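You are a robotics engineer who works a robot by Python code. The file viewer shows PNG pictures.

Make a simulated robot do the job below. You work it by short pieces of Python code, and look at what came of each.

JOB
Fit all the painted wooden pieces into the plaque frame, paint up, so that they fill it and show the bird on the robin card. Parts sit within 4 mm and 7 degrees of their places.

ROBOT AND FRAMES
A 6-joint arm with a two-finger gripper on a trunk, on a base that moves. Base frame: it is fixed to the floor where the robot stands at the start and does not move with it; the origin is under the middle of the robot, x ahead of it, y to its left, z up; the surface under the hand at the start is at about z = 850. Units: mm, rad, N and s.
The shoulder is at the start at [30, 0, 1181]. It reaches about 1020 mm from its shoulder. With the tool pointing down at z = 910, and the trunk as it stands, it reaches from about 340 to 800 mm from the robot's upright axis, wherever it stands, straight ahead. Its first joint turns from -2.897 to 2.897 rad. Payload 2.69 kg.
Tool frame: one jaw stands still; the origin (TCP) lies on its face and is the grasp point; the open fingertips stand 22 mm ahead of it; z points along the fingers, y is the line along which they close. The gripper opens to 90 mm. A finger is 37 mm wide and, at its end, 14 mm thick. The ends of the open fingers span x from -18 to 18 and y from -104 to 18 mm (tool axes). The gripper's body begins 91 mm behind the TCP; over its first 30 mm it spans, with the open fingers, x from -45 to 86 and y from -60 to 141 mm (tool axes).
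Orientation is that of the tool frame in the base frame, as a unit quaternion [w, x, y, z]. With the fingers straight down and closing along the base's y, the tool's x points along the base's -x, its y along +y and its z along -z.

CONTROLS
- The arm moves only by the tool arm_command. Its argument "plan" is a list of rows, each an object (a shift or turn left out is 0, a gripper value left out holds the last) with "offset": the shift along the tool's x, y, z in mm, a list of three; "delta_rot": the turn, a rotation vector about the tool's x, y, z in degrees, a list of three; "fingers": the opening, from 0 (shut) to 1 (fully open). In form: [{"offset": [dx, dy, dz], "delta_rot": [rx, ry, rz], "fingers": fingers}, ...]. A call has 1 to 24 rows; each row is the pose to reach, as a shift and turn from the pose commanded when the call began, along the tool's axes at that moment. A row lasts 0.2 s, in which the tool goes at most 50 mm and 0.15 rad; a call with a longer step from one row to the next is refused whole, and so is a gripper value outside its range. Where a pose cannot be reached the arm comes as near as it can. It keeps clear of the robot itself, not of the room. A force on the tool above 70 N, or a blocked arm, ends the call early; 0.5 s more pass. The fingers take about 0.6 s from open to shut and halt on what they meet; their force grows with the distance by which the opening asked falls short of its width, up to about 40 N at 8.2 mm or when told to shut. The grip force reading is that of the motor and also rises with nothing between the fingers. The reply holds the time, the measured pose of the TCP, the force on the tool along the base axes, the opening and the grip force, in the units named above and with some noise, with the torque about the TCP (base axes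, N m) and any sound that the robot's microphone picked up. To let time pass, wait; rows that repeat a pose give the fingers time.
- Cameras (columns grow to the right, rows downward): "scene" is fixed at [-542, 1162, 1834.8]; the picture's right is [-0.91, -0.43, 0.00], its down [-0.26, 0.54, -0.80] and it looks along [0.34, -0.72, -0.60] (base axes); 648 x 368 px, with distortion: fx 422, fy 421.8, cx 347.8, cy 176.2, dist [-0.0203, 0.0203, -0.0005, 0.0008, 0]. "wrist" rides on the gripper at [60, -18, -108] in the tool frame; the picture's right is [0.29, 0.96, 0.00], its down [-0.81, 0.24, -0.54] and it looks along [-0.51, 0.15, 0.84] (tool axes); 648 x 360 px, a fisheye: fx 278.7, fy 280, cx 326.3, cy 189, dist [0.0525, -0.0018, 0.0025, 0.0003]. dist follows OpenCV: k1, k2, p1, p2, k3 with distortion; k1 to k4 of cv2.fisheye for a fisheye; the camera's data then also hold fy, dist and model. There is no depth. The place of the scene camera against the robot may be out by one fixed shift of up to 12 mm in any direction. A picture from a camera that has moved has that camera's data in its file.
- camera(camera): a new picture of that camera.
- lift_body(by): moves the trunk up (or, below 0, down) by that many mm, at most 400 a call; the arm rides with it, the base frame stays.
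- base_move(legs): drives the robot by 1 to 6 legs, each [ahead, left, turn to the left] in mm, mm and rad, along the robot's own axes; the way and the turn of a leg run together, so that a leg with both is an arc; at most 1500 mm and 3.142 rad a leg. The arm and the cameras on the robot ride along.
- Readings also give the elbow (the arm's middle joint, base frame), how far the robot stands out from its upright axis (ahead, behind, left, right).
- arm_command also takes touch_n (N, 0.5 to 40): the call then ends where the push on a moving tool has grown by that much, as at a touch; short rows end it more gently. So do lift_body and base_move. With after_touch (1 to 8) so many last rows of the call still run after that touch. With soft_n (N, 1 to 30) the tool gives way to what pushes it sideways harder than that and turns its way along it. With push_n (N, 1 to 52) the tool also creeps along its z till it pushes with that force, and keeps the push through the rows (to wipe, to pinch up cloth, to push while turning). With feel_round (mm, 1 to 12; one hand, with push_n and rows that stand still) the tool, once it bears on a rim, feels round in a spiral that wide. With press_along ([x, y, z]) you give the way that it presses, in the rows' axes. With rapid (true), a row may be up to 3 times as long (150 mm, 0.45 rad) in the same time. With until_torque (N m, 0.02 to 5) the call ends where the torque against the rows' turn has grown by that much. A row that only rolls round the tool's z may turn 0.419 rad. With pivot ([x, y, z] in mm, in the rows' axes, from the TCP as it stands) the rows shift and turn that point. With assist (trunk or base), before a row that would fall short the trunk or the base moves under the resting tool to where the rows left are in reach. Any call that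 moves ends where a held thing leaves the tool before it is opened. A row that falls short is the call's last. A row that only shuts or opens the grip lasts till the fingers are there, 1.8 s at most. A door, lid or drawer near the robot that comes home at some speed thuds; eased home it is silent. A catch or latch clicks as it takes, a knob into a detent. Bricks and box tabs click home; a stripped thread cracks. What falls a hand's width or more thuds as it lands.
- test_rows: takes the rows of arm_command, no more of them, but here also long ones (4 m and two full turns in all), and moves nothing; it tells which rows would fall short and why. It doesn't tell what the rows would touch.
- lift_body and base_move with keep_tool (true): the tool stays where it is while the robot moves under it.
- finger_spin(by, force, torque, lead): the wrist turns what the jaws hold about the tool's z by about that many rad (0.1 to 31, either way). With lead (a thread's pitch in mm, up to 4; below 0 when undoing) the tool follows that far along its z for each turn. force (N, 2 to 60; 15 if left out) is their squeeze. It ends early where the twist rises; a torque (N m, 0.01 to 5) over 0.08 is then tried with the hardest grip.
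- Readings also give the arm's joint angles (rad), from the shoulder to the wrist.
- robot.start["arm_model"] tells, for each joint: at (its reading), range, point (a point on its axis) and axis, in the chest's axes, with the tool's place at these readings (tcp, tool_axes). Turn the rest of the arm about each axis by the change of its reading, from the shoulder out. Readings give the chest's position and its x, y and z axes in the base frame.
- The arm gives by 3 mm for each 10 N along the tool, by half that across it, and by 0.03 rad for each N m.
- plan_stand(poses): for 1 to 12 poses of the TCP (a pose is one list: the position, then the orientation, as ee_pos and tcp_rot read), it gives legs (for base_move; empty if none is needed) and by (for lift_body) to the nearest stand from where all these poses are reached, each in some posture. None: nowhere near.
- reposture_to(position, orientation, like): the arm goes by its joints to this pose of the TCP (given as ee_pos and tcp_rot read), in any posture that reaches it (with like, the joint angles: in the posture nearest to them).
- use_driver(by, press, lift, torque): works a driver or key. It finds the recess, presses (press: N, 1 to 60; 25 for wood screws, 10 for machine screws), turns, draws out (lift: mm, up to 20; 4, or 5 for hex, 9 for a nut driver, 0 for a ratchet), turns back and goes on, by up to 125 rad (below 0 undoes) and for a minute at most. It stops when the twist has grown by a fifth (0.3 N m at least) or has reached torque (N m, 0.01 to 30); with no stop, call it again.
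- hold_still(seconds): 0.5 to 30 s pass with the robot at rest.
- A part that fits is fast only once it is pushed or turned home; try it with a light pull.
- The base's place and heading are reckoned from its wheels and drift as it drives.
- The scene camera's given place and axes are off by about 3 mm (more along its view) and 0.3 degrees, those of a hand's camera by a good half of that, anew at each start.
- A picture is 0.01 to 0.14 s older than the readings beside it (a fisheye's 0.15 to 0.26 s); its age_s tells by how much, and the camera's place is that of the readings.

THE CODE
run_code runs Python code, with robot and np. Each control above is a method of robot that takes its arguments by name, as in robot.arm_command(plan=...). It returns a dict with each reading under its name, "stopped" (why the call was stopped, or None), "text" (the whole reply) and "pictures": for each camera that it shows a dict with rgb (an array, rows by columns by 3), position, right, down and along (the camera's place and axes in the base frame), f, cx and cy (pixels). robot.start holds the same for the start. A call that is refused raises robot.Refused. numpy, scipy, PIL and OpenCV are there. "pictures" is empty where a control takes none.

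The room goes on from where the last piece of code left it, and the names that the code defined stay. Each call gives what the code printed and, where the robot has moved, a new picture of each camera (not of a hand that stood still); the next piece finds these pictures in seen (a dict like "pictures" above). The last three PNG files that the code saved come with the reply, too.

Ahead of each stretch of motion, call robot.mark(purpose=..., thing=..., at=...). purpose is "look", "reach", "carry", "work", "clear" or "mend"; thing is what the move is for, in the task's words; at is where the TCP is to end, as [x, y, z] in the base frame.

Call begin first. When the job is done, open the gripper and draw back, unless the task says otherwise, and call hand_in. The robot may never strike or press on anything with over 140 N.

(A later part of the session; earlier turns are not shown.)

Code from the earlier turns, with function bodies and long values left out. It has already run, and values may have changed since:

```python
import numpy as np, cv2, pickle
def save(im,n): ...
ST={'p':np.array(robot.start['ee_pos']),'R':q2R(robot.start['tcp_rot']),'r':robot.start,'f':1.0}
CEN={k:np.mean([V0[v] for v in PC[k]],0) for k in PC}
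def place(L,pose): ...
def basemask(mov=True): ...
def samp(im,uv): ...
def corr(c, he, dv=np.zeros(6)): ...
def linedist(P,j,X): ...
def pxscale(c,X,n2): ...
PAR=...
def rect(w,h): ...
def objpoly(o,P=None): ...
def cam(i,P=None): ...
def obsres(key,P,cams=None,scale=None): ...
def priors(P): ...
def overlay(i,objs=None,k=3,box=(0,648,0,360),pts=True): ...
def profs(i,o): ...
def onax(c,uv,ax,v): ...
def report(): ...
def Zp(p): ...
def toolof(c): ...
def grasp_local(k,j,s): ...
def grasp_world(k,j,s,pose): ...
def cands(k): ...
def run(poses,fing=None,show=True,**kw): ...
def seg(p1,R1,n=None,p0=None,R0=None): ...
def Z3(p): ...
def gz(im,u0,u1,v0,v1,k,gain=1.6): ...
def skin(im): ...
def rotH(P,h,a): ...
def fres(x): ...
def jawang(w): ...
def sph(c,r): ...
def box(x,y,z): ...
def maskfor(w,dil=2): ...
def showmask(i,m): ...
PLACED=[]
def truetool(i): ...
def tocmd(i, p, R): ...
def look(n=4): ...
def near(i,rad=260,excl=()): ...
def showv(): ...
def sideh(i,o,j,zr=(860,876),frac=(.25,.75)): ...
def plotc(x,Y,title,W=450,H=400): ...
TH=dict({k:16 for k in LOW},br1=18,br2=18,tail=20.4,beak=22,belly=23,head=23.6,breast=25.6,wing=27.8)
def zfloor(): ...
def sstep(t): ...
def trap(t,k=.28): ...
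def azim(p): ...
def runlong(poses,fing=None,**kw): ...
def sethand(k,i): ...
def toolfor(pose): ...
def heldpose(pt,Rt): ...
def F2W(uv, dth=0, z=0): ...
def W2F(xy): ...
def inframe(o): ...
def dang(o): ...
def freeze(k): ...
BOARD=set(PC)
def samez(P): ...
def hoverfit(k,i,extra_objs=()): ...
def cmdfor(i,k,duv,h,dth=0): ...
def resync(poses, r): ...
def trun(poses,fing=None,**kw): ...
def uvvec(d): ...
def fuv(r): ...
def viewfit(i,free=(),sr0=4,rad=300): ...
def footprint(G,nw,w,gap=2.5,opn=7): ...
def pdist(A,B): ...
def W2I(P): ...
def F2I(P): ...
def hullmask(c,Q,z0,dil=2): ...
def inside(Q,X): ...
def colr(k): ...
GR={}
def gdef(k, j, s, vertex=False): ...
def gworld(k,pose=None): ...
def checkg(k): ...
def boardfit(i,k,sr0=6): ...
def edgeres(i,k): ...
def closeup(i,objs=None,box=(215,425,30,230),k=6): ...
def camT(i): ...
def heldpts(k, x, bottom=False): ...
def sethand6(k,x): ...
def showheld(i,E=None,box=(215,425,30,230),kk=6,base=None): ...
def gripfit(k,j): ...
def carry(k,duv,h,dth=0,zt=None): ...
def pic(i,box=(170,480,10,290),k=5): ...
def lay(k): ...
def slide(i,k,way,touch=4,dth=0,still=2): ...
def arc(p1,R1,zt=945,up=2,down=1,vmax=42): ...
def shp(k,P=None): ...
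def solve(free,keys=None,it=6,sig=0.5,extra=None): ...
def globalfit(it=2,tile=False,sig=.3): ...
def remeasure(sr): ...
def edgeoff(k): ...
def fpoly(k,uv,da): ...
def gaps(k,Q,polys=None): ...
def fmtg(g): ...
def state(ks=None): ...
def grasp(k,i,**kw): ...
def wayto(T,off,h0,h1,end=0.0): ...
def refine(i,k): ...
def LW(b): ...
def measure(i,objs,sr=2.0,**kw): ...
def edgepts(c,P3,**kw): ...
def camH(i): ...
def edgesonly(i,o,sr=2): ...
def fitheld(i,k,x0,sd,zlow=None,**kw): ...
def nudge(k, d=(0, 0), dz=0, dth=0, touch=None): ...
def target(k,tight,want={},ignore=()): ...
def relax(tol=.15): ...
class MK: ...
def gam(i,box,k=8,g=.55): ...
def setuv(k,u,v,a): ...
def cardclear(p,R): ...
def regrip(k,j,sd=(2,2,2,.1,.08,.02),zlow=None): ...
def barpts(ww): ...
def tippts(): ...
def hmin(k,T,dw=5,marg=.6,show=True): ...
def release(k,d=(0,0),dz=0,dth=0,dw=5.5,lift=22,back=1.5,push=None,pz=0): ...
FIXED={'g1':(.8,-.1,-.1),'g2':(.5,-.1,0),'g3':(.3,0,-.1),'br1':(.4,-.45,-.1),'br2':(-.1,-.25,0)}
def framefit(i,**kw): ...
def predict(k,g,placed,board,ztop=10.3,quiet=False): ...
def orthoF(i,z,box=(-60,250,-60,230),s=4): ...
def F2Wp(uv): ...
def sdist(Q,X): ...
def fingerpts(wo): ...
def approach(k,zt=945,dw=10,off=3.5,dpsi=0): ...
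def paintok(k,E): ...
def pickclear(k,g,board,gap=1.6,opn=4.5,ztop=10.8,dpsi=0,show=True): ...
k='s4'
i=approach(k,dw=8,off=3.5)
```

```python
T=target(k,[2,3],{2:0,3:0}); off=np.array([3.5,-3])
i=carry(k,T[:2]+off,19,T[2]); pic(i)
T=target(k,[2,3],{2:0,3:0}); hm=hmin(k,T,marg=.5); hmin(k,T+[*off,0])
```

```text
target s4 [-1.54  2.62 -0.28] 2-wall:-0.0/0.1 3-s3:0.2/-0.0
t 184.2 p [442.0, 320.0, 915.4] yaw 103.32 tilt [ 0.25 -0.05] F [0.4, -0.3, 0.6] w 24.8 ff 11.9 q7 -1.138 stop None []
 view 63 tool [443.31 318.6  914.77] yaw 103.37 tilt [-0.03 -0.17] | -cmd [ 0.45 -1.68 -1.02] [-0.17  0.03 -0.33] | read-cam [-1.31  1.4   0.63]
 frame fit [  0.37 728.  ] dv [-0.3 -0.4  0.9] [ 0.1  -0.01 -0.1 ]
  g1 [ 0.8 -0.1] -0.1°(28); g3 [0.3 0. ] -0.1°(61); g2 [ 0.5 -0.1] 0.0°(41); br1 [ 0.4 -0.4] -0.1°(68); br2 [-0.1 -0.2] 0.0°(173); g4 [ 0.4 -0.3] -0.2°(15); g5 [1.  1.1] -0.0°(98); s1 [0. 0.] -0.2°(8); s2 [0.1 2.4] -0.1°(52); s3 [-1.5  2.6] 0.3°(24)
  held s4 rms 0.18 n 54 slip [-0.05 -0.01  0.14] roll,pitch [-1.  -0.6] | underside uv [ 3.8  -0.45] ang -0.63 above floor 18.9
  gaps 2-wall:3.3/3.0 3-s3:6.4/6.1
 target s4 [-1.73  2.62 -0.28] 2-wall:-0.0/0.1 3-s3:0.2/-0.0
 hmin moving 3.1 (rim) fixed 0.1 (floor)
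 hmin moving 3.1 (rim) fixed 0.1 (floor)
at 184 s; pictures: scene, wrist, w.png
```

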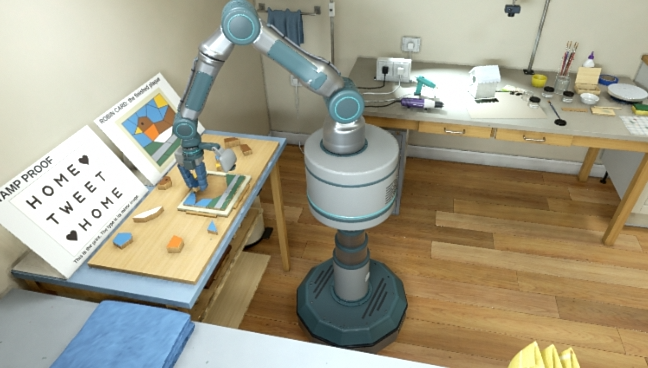

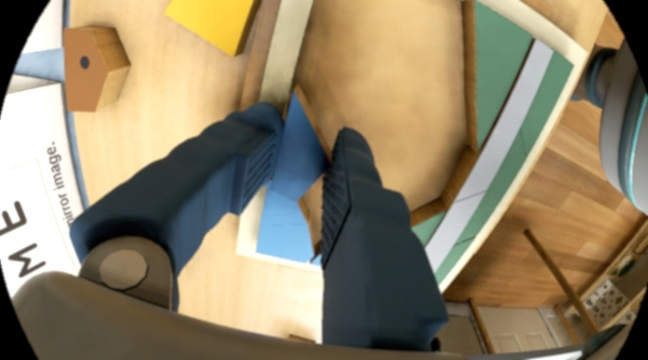

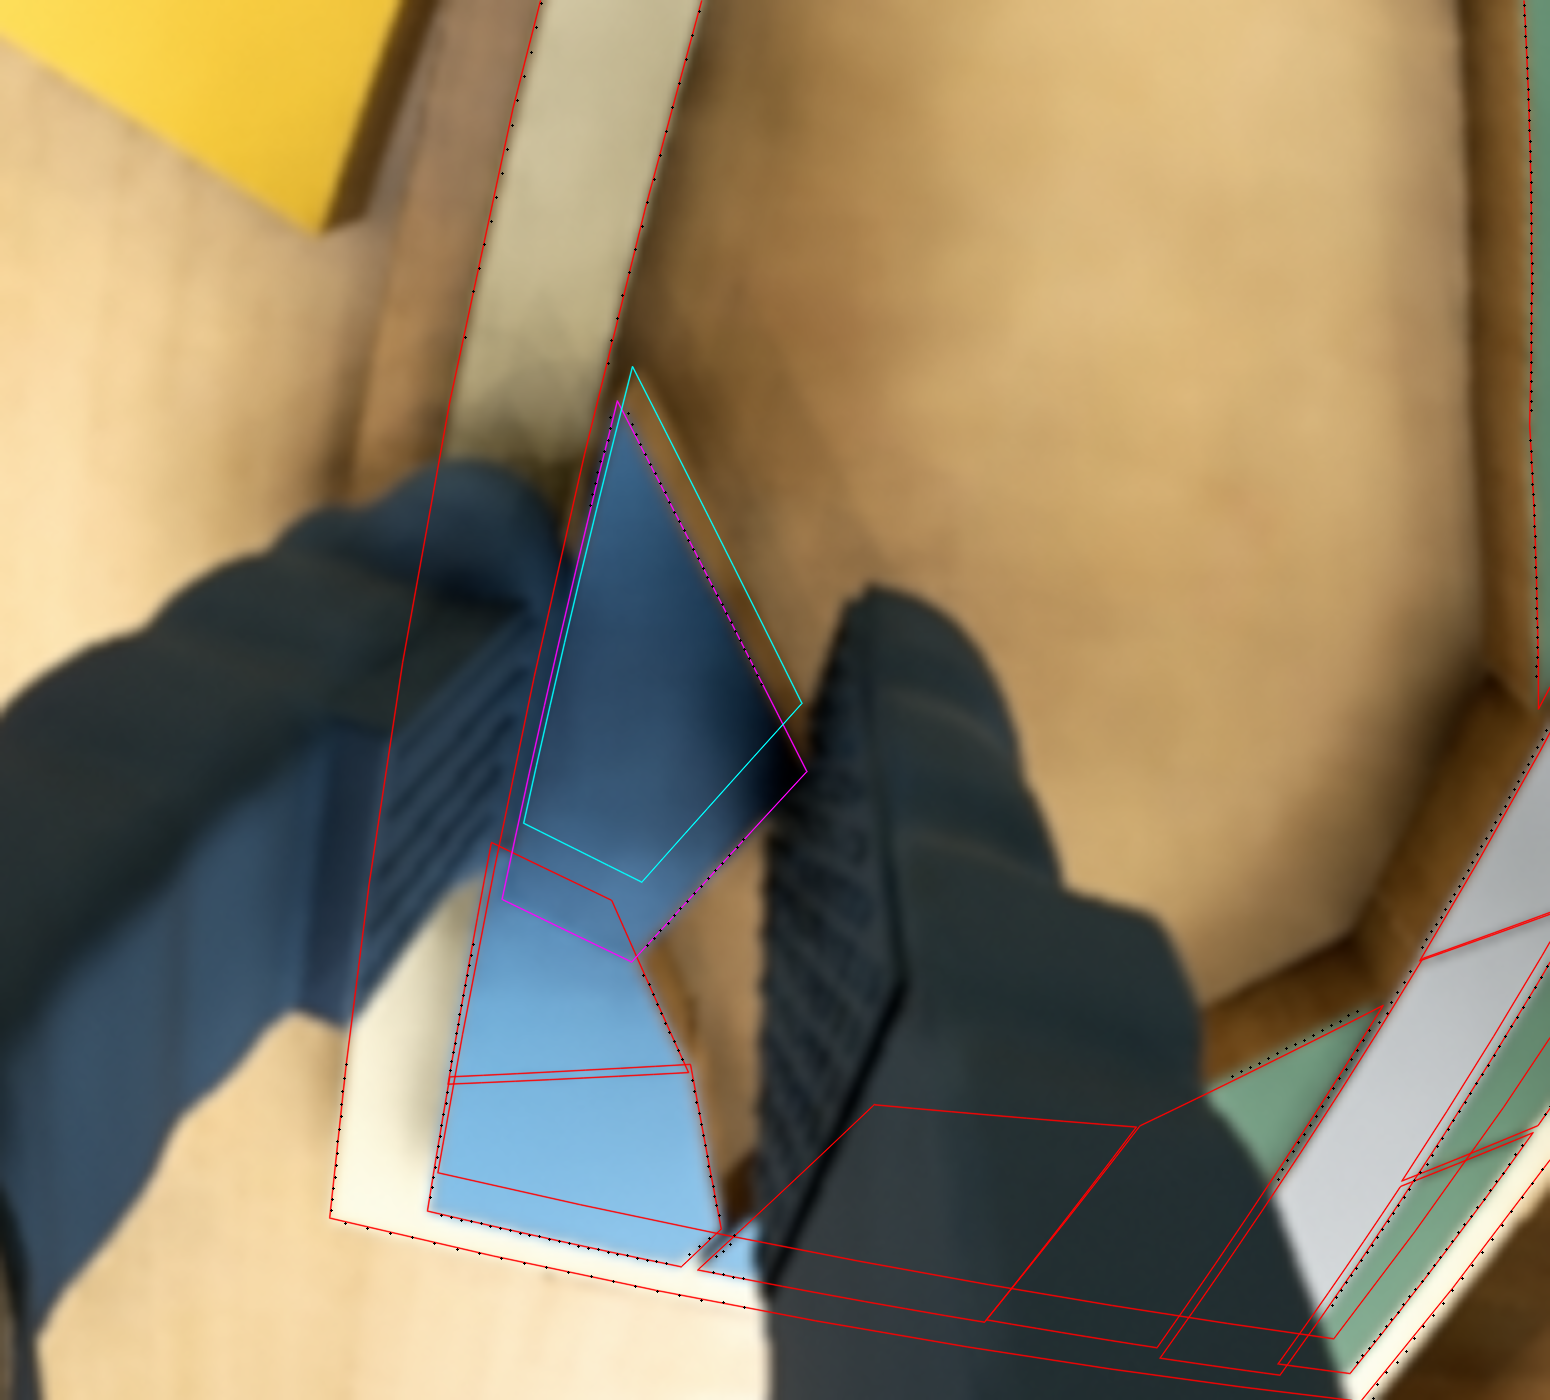

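```python
T2=T+[-.5,.4,0]
i=slide(i,k,wayto(T2,[4.5,-3.2],18.9,hm+.5,0),still=1); pic(i)
```

```text
t 186.2 p [443.7, 326.4, 900.9] yaw 103.97 tilt [ 0.11 -0.23] F [-1.4, 0.1, 1.3] w 24.8 ff 12.0 q7 -1.14 stop None []
  F uvz [-0.44 -1.33  1.3 ] T [0.0, 0.05, 0.03]
 view 64 tool [445.71 326.39 900.24] yaw 103.97 tilt [-0.05 -0.21] | -cmd [ 0.91 -0.53 -0.73] [-0.28  0.07 -0.08] | read-cam [-2.01  0.01  0.66]
 frame fit [  0.41 773.  ] dv [-0.8 -1.3  0.2] [ 0.1  -0.01 -0.26]
  g1 [ 0.8 -0.1] -0.1°(32); g3 [0.3 0. ] -0.1°(64); g2 [ 0.5 -0.1] 0.0°(44); br1 [ 0.4 -0.4] -0.1°(82); br2 [-0.1 -0.2] 0.0°(186); g4 [ 0.4 -0.3] -0.2°(19); g5 [1.  1.1] -0.0°(97); s2 [0.1 2.4] -0.1°(48); s3 [-1.7  2.6] 0.3°(38)
  held s4 rms 0.18 n 55 slip [ 0.01  0.07 -0.  ] roll,pitch [-0.8 -1.1] | underside uv [-2.68  3.02] ang -0.16 above floor 3.5
  gaps 2-wall:-0.5/-0.3 3-s3:-0.6/-0.8
at 186 s; pictures: scene, wrist, w.png
```

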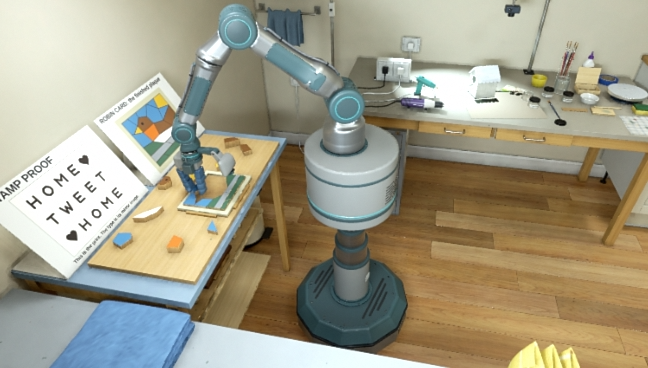

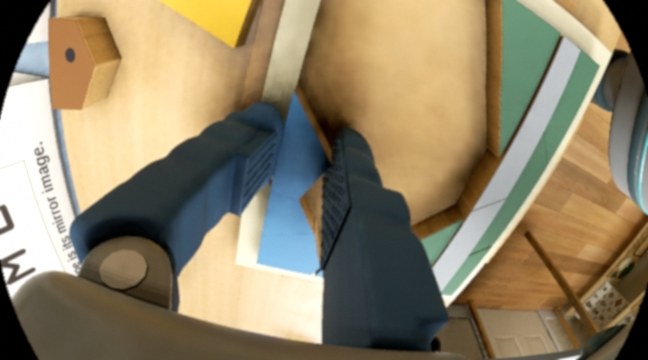

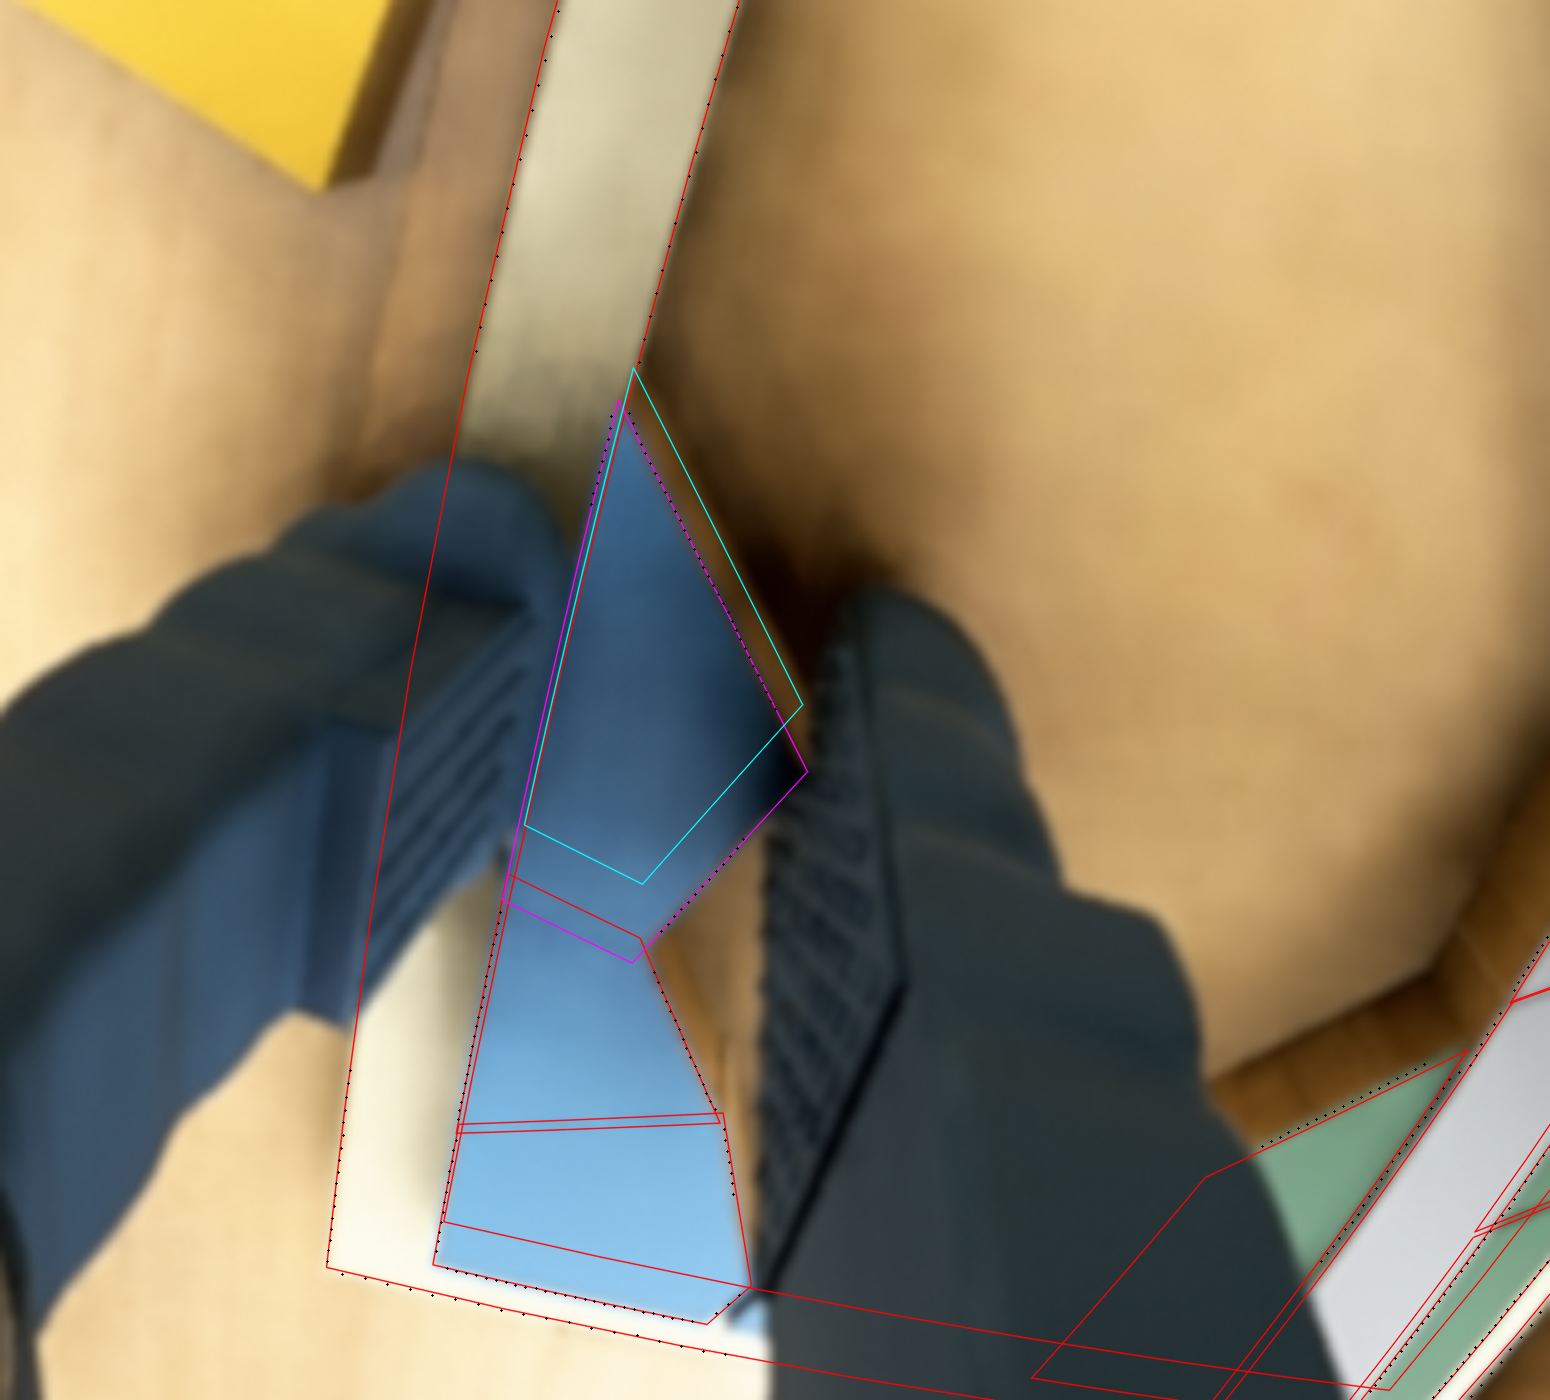

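```python
i=release(k); pic(i); state(['s2','s3','s4'])
```

```text
t 188.0 p [442.9, 324.8, 923.4] yaw 103.97 tilt [ 0.34 -0.12] F [-0.6, -0.2, -0.2] w 29.9 ff 0.1 q7 -1.138 stop None []
 view 65 tool [445.22 323.71 923.79] yaw 103.99 tilt [ 0.33 -0.15] | -cmd [ 1.87 -2.85  0.82] [-0.21 -0.3  -0.07] | read-cam [-2.32  1.09 -0.39]
 frame fit [  0.35 821.  ] dv [-1.2  0.  -1.5] [ 0.13 -0.03 -0.11]
  g1 [ 0.8 -0.1] -0.1°(29); g3 [0.3 0. ] -0.1°(59); g2 [ 0.5 -0.1] 0.0°(41); br1 [ 0.4 -0.4] -0.1°(75); br2 [-0.1 -0.2] 0.0°(168); g4 [ 0.4 -0.3] -0.2°(16); g5 [0.9 1.1] -0.1°(89); s1 [0. 0.] -0.2°(4); s2 [0.1 2.4] -0.1°(49); s3 [-1.9  2.5] 0.2°(38); s4 [-1.8  2.4] -0.0°(93)
 frame fit [  0.35 821.  ] dv [-1.2 -0.2 -1.5] [ 0.17 -0.04 -0.14]
  g1 [ 0.8 -0.1] -0.1°(29); g3 [0.3 0. ] -0.1°(59); g2 [ 0.5 -0.1] 0.0°(41); br1 [ 0.4 -0.4] -0.1°(75); br2 [-0.1 -0.2] 0.0°(168); g4 [ 0.4 -0.3] -0.2°(16); g5 [0.9 1.1] -0.1°(89); s1 [0. 0.] -0.2°(4); s2 [0.1 2.4] -0.1°(49); s3 [-1.9  2.5] 0.2°(38); s4 [-1.6  2.4] 0.0°(93)
   s2 [0.1 2.4] -0.1° 0-s1:2.3/2.3 2-s3:-1.7/-1.6 3-wall:-0.1/0.0 4-wall:0.2/0.1
   s3 [-1.9  2.5] 0.2° 1-s4:0.5/0.6 2-wall:-0.3/-0.1 3-s2:-1.6/-1.7
   s4 [-1.6  2.4] 0.0° 2-wall:0.0/0.4 3-s3:0.6/0.5
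at 188 s; pictures: scene, wrist, w.png
```

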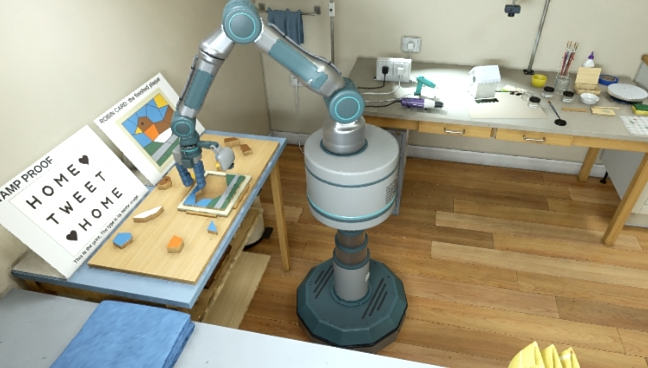

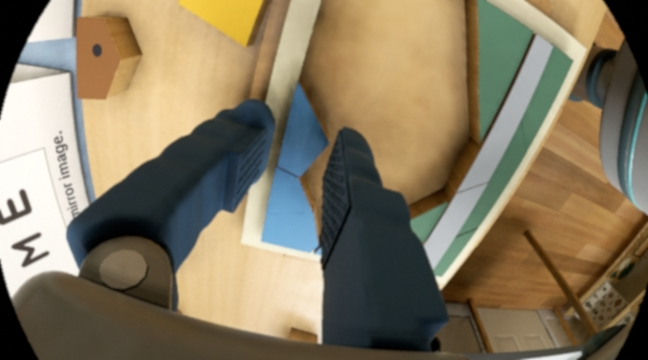

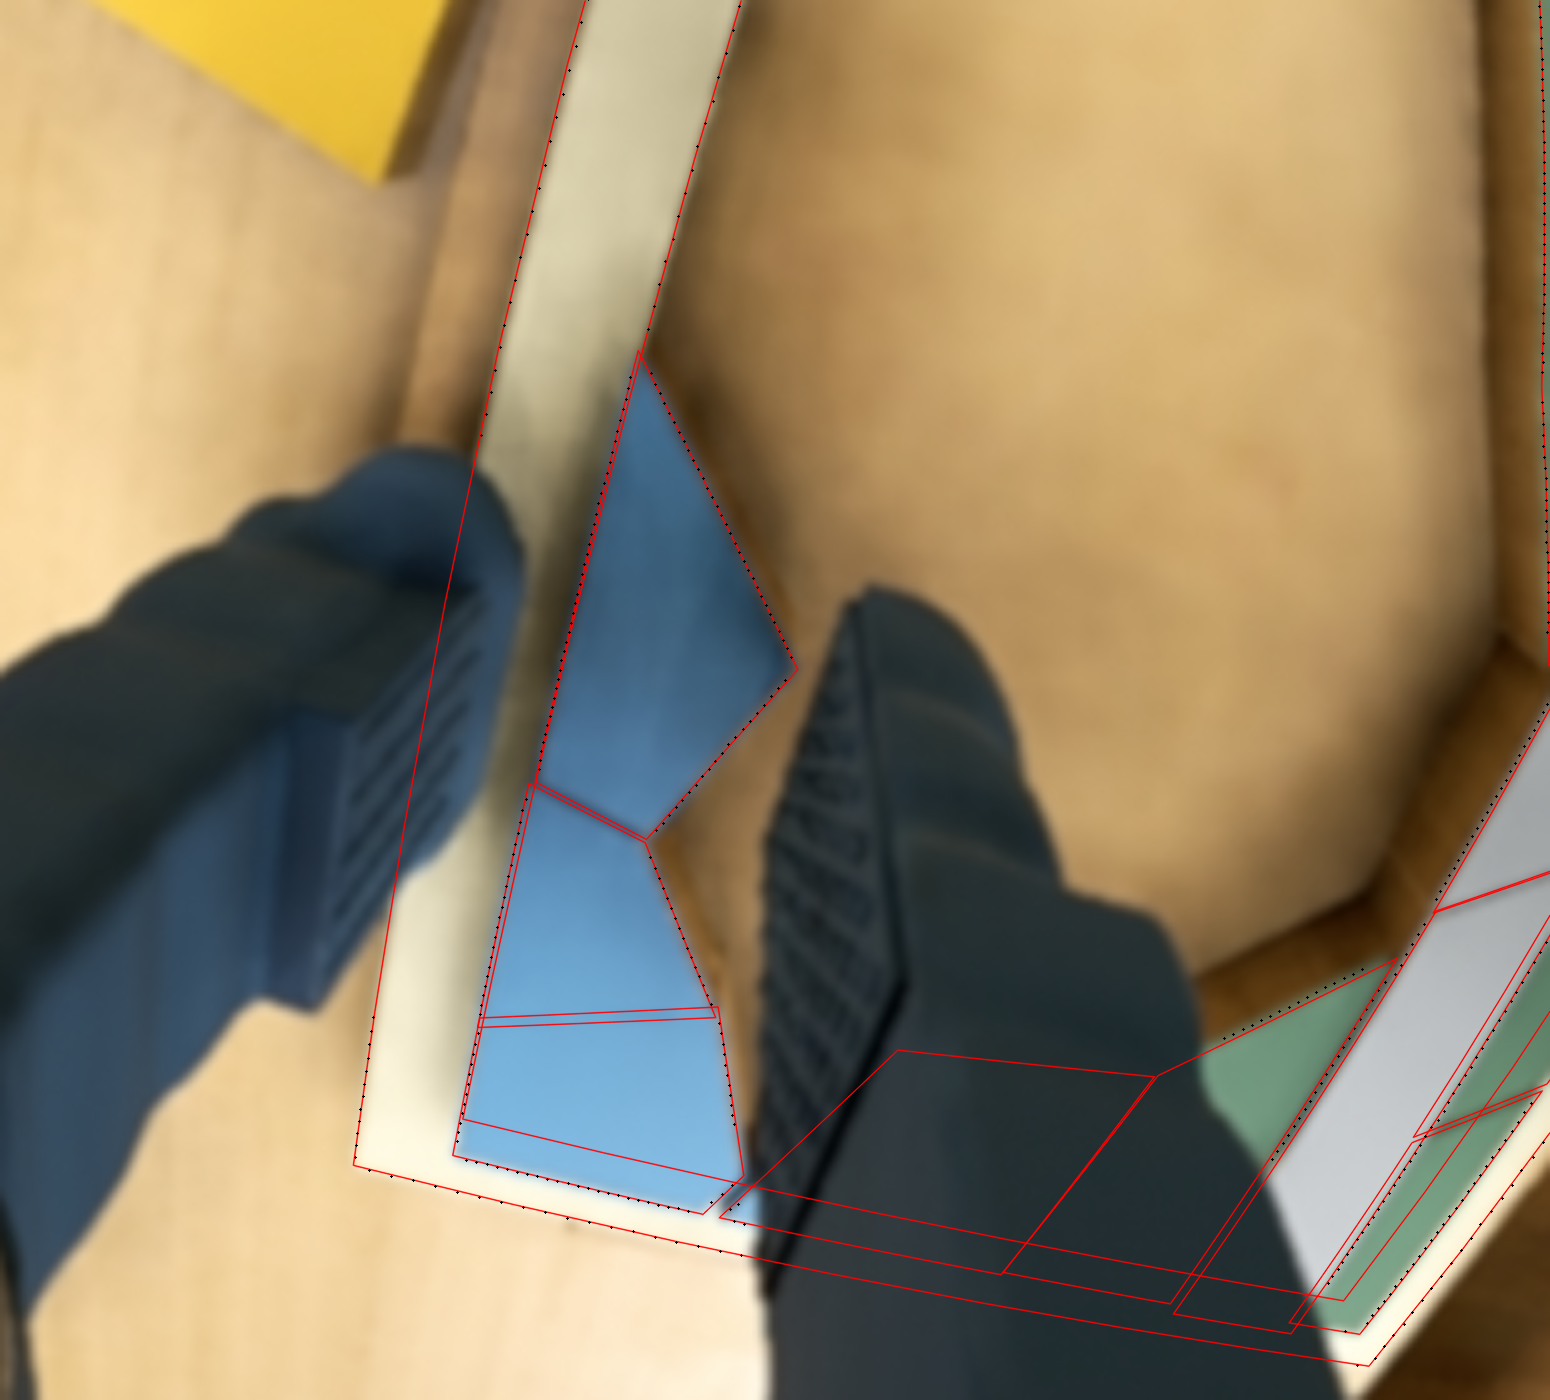

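```python
k='s6'; GR[k]=(1,15,True); pickclear(k,GR[k],BOARD,gap=2.5,opn=5.5); predict(k,GR[k],PLACED,BOARD)
i=approach(k,dw=8,off=3.5); refine(i,k); save(overlay(i),'w.png')
```

```text
s6 (1, 15, True) 0 w 29.9 q7 119 moving [('beak', 17.0), ('rightcleat', 46.1)] fixed [('wing', 49.4), ('beak', 58.4)]
s6     (1, 15, True)  w 30 | pick r 559 q7  119 fixed wing 53 moving beak 16 card 91 | place q7  -73 turn -193 h moving 2.8 rim fixed -0.5 floor
t 193.1 p [548.3, 121.5, 916.5] yaw -106.74 tilt [-0.09 -0.07] F [0.1, 0.3, -1.0] w 37.8 ff 0.1 q7 2.091 stop None []
 view 66 tool [548.88 122.6  915.42] yaw -106.69 tilt [0.04 0.08] | -cmd [ 0.29 -0.43 -1.32] [ 0.08 -0.04 -0.08] | read-cam [-0.58 -1.1   1.08]
 fit [   0.34 3098.  ] s6 pts 83 edge res mm {0: -0.01, 1: 0.01, 2: 0.01} moved [0.01 0.06 0.09] dv [0.2 0.8 0.9]
 in tool [[3.8, -3.6, 35.4], [14.9, -33.5, 35.4], [-22.5, -33.4, 35.5]]
 global [   0.23 8133.  ] fd [189.92 152.02 220.57 182.97] s6 {0: 0.0, 1: -0.0, 2: -0.0} top 16.0 edge off [[-0.4, 0.3], [-0.1, -0.4], [0.3, -0.1]]
at 193 s; pictures: scene, wrist, w.png
```

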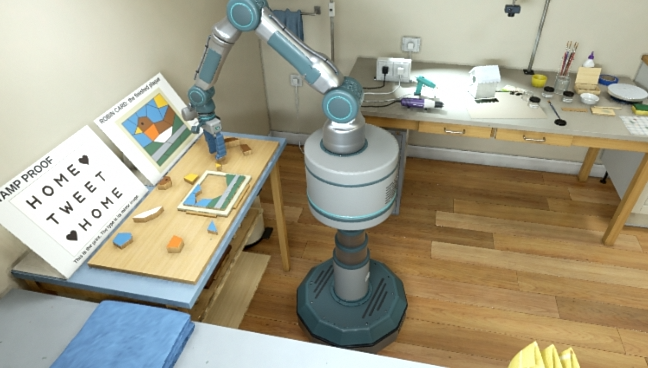

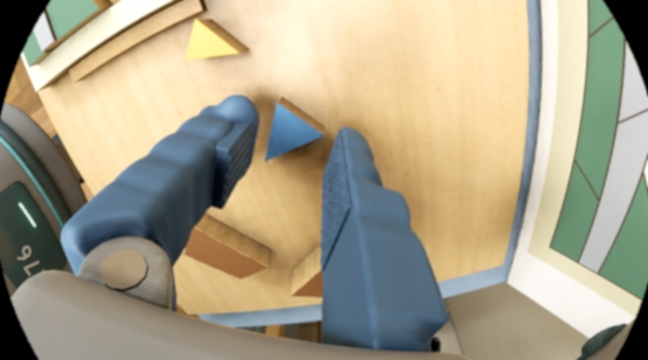

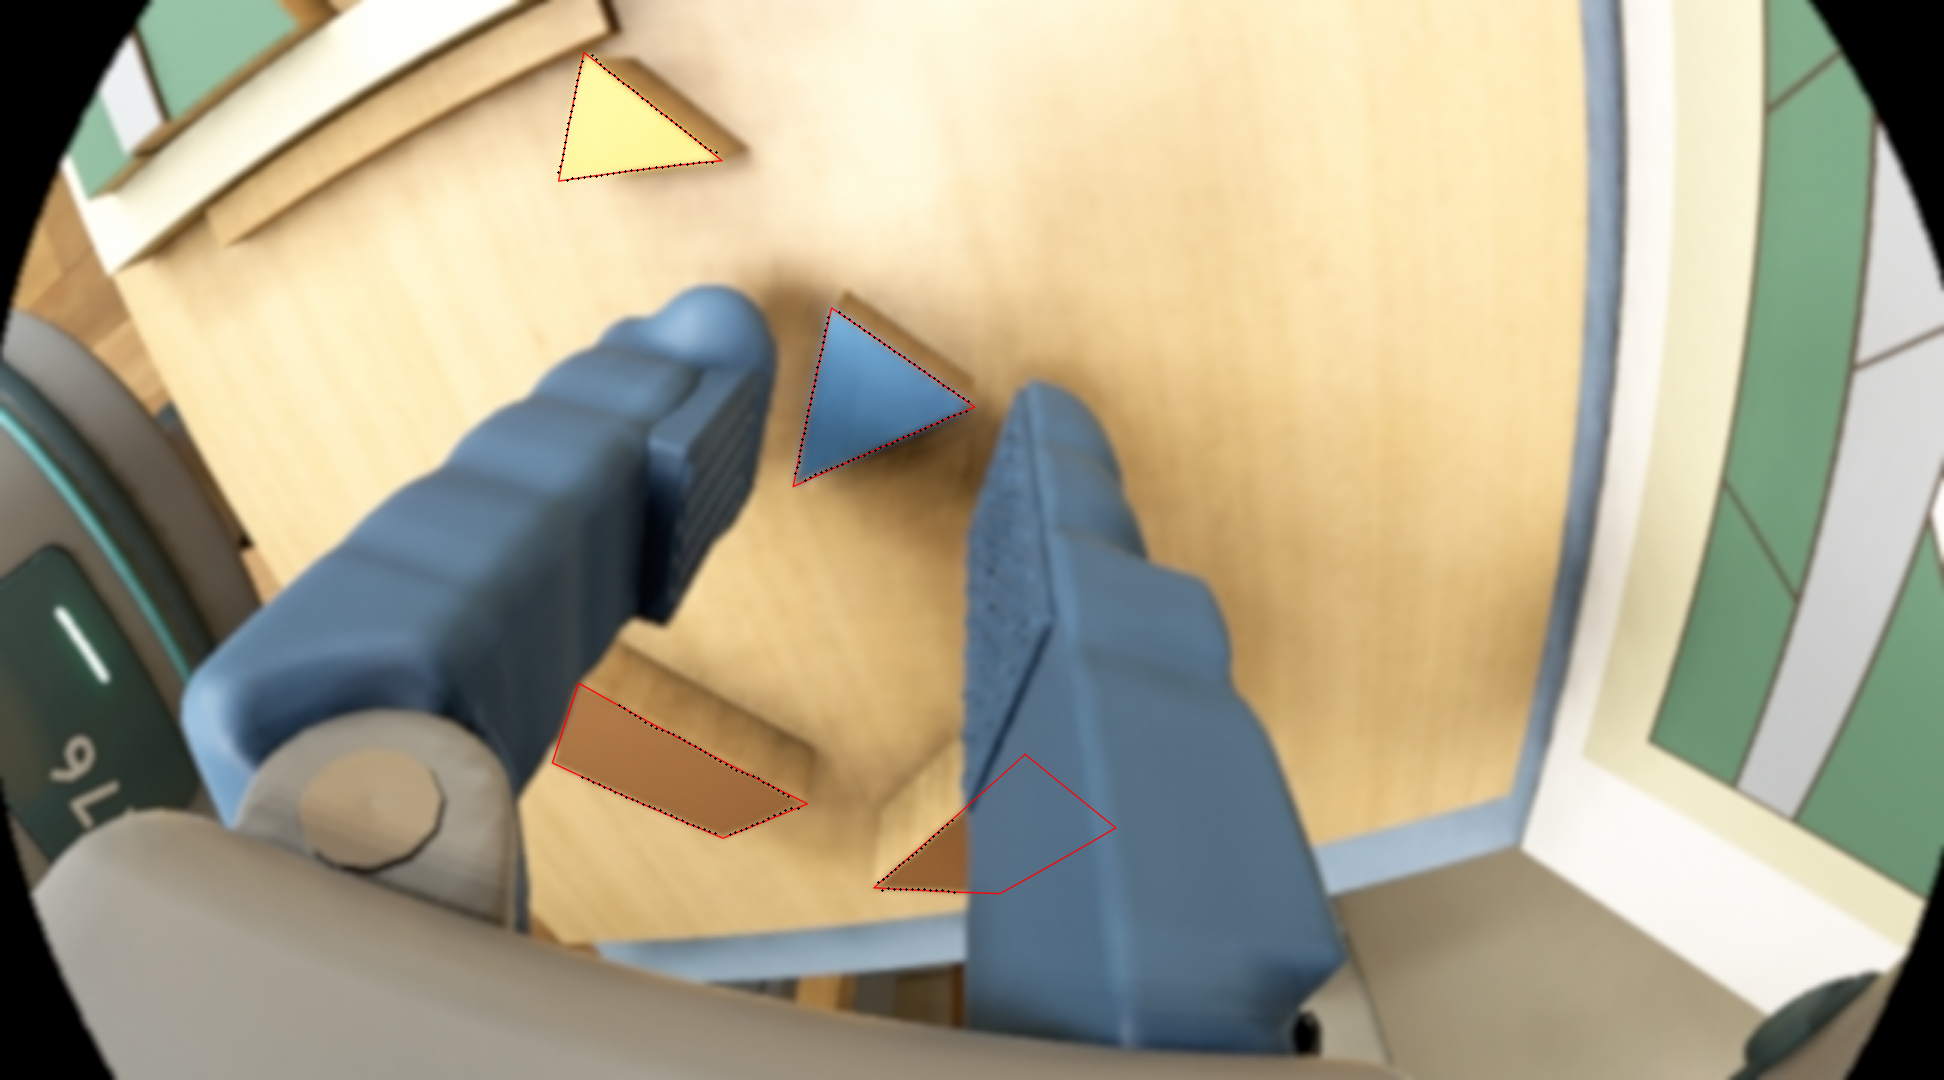

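```python
j=grasp(k,i,ztop=11,gap=2.5,sq=4)
def withplaced(extra,fn):
    keep={o:PAR['p_'+o].copy() for o in extra}
    for o,T_ in extra.items(): PAR['p_'+o]=F2W(CEN[o]+T_[:2],np.radians(T_[2]),zfloor()+TH[o]); PLACED.append(o)
    try: return fn()
    finally:
        for o in extra: PAR['p_'+o]=keep[o]; PLACED.remove(o)
Tsun=target('sun',[1,2]); T=withplaced({'sun':Tsun},lambda:target('s6',[0,1],{0:-.3}))
if j is not None and 6<ST['r']['finger_force']<16:
    off=np.array([0.5,-3.5]); i=carry(k,T[:2]+off,17,T[2]); pic(i); hm=hmin(k,T,marg=.5); hmin(k,T+[*off,0])
```

```text
t 195.3 p [547.2, 122.2, 891.6] yaw -106.26 tilt [-0.16  0.02] F [0.3, 0.0, 0.0] w 28.4 ff 10.0 q7 2.086 stop None []
 view 67 tool [548.33 123.53 890.22] yaw -106.25 tilt [-0.08 -0.01] | -cmd [ 0.71  0.05 -2.15] [-0.06  0.05 -0.03] | read-cam [-1.13 -1.33  1.38]
 held [ 0.17 55.  ] {0: 0.0, 1: -0.01, 2: 0.01} in tool [[2.2, 1.3, 9.8], [13.0, -28.8, 9.8], [-24.2, -28.2, 9.9]]
 grip: rms 0.15 n 61 t [  7.93 -13.34  -9.89] roll,pitch [-1.2  1.4] sd [0.3  0.1  0.52] [0.4 1.1 0.7] top z [10.  9. 10.]
 target sun [ 0.32  2.51 -0.9 ] 1-wall:-0.0/0.0 2-wall:0.0/-0.0
 target s6 [ 0.05  2.52 -1.06] 0-sun:-0.1/0.1 1-wall:0.4/-0.0
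t 200.3 p [452.7, 266.7, 914.4] yaw 102.66 tilt [-0.09  0.07] F [0.4, -0.5, -0.4] w 28.4 ff 10.7 q7 -1.229 stop None []
 view 68 tool [453.03 265.61 913.92] yaw 102.70 tilt [-0.19 -0.09] | -cmd [ 1.38 -2.91 -0.1 ] [-0.09  0.19 -0.09] | read-cam [-0.33  1.09  0.48]
 frame fit [  0.27 667.  ] dv [ 0.2 -0.1  1.7] [-0.05  0.   -0.07]
  g3 [0.3 0. ] -0.1°(55); g2 [ 0.5 -0.1] 0.0°(33); br1 [ 0.4 -0.4] -0.1°(8); br2 [-0.1 -0.2] 0.0°(140); g5 [0.9 1.1] -0.1°(87); s1 [0. 0.] -0.2°(27); s2 [0.1 2.4] -0.1°(39); s3 [-1.8  2.6] 0.2°(26); s4 [-1.5  2.4] 0.1°(60)
  held s6 rms 0.21 n 53 slip [ 0.   -0.19 -0.03] roll,pitch [-2.9  0.5] | underside uv [3.77 0.47] ang -1.14 above floor 17.9
  gaps 1-wall:2.5/2.0
 hmin moving 2.5 (rim) fixed -0.7 (floor)
 hmin moving 2.5 (rim) fixed -0.7 (floor)
at 200 s; pictures: scene, wrist, w.png
```

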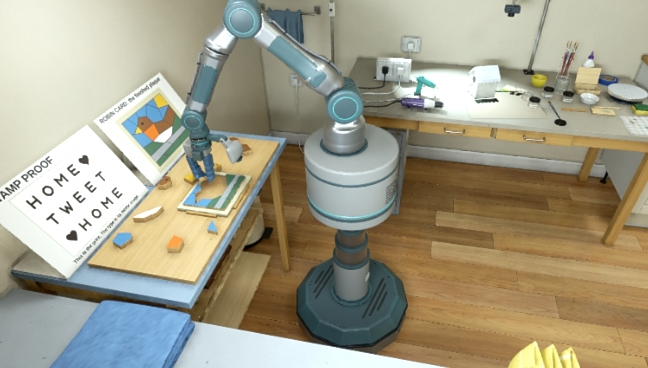

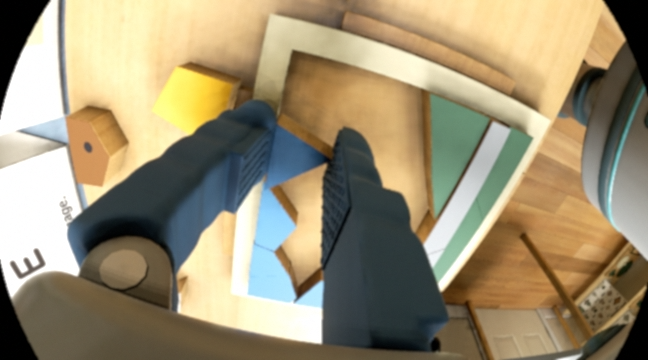

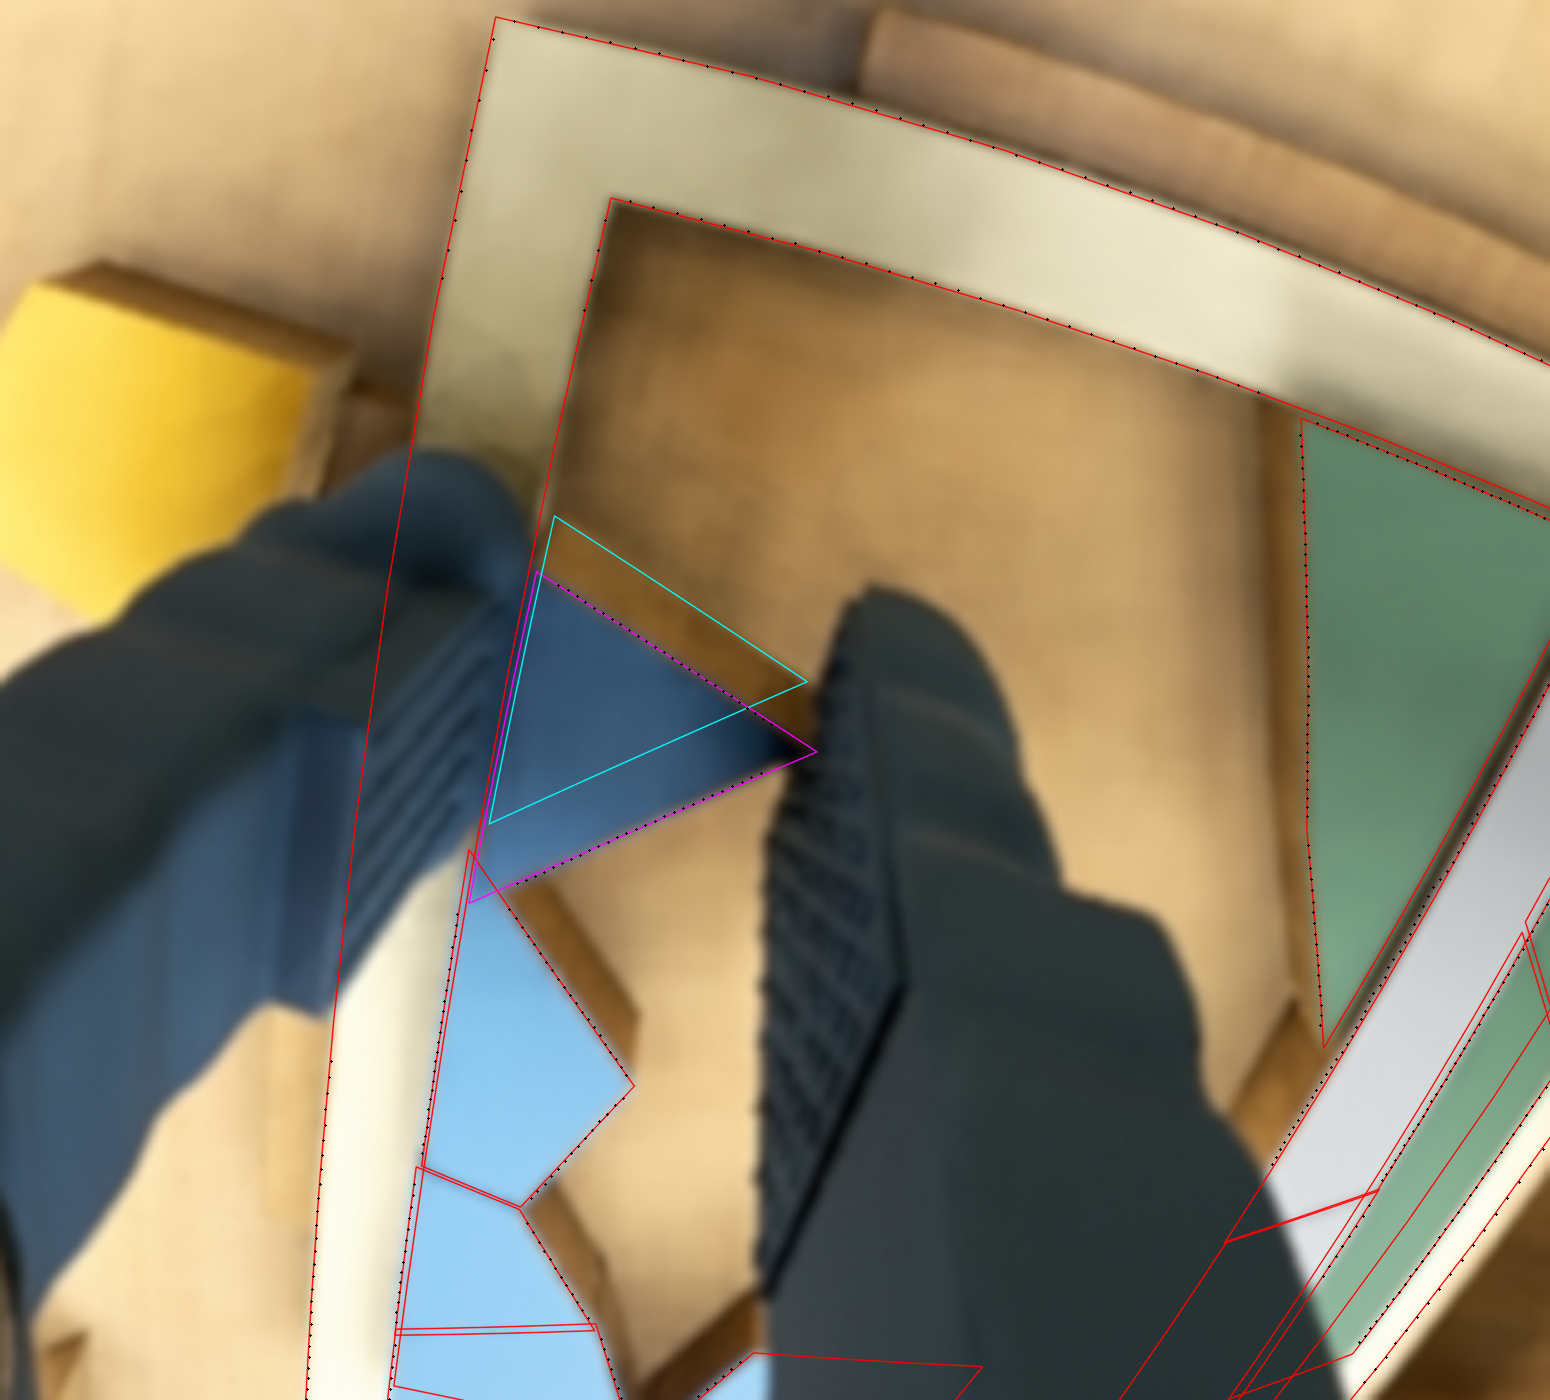

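```python
T2=T+[.5,.4,0.3]
i=slide(i,k,wayto(T2,[1.5,-3],17.9,hm+.7,0),still=1); pic(i)
```

```text
t 202.3 p [450.8, 271.8, 898.3] yaw 103.07 tilt [0.32 0.04] F [0.1, -0.8, 0.9] w 28.4 ff 10.5 q7 -1.223 stop None []
  F uvz [ 0.8 -0.1  0.9] T [0.01, -0.03, -0.02]
 view 69 tool [453.72 271.5  898.58] yaw 103.16 tilt [0.3  0.03] | -cmd [ 0.45 -0.64 -1.19] [-0.1  -0.11 -0.02] | read-cam [-2.92  0.3  -0.28]
 frame fit [  0.26 741.  ] dv [-0.8 -1.1 -0.1] [ 0.05  0.07 -0.12]
  g3 [0.3 0. ] -0.1°(60); g2 [ 0.5 -0.1] 0.0°(36); br1 [ 0.4 -0.4] -0.1°(11); br2 [-0.1 -0.2] 0.0°(156); g5 [0.8 1.2] -0.1°(95); s1 [0. 0.] -0.2°(26); s2 [0.1 2.4] -0.1°(40); s3 [-1.8  2.6] 0.2°(27); s4 [-1.5  2.4] 0.2°(72)
  held s6 rms 0.13 n 62 slip [0.01 0.08 0.06] roll,pitch [-2.8 -0.3] | underside uv [-1.68  1.26] ang -0.68 above floor 0.9
  gaps 1-wall:1.5/1.3
at 202 s; pictures: scene, wrist, w.png
```

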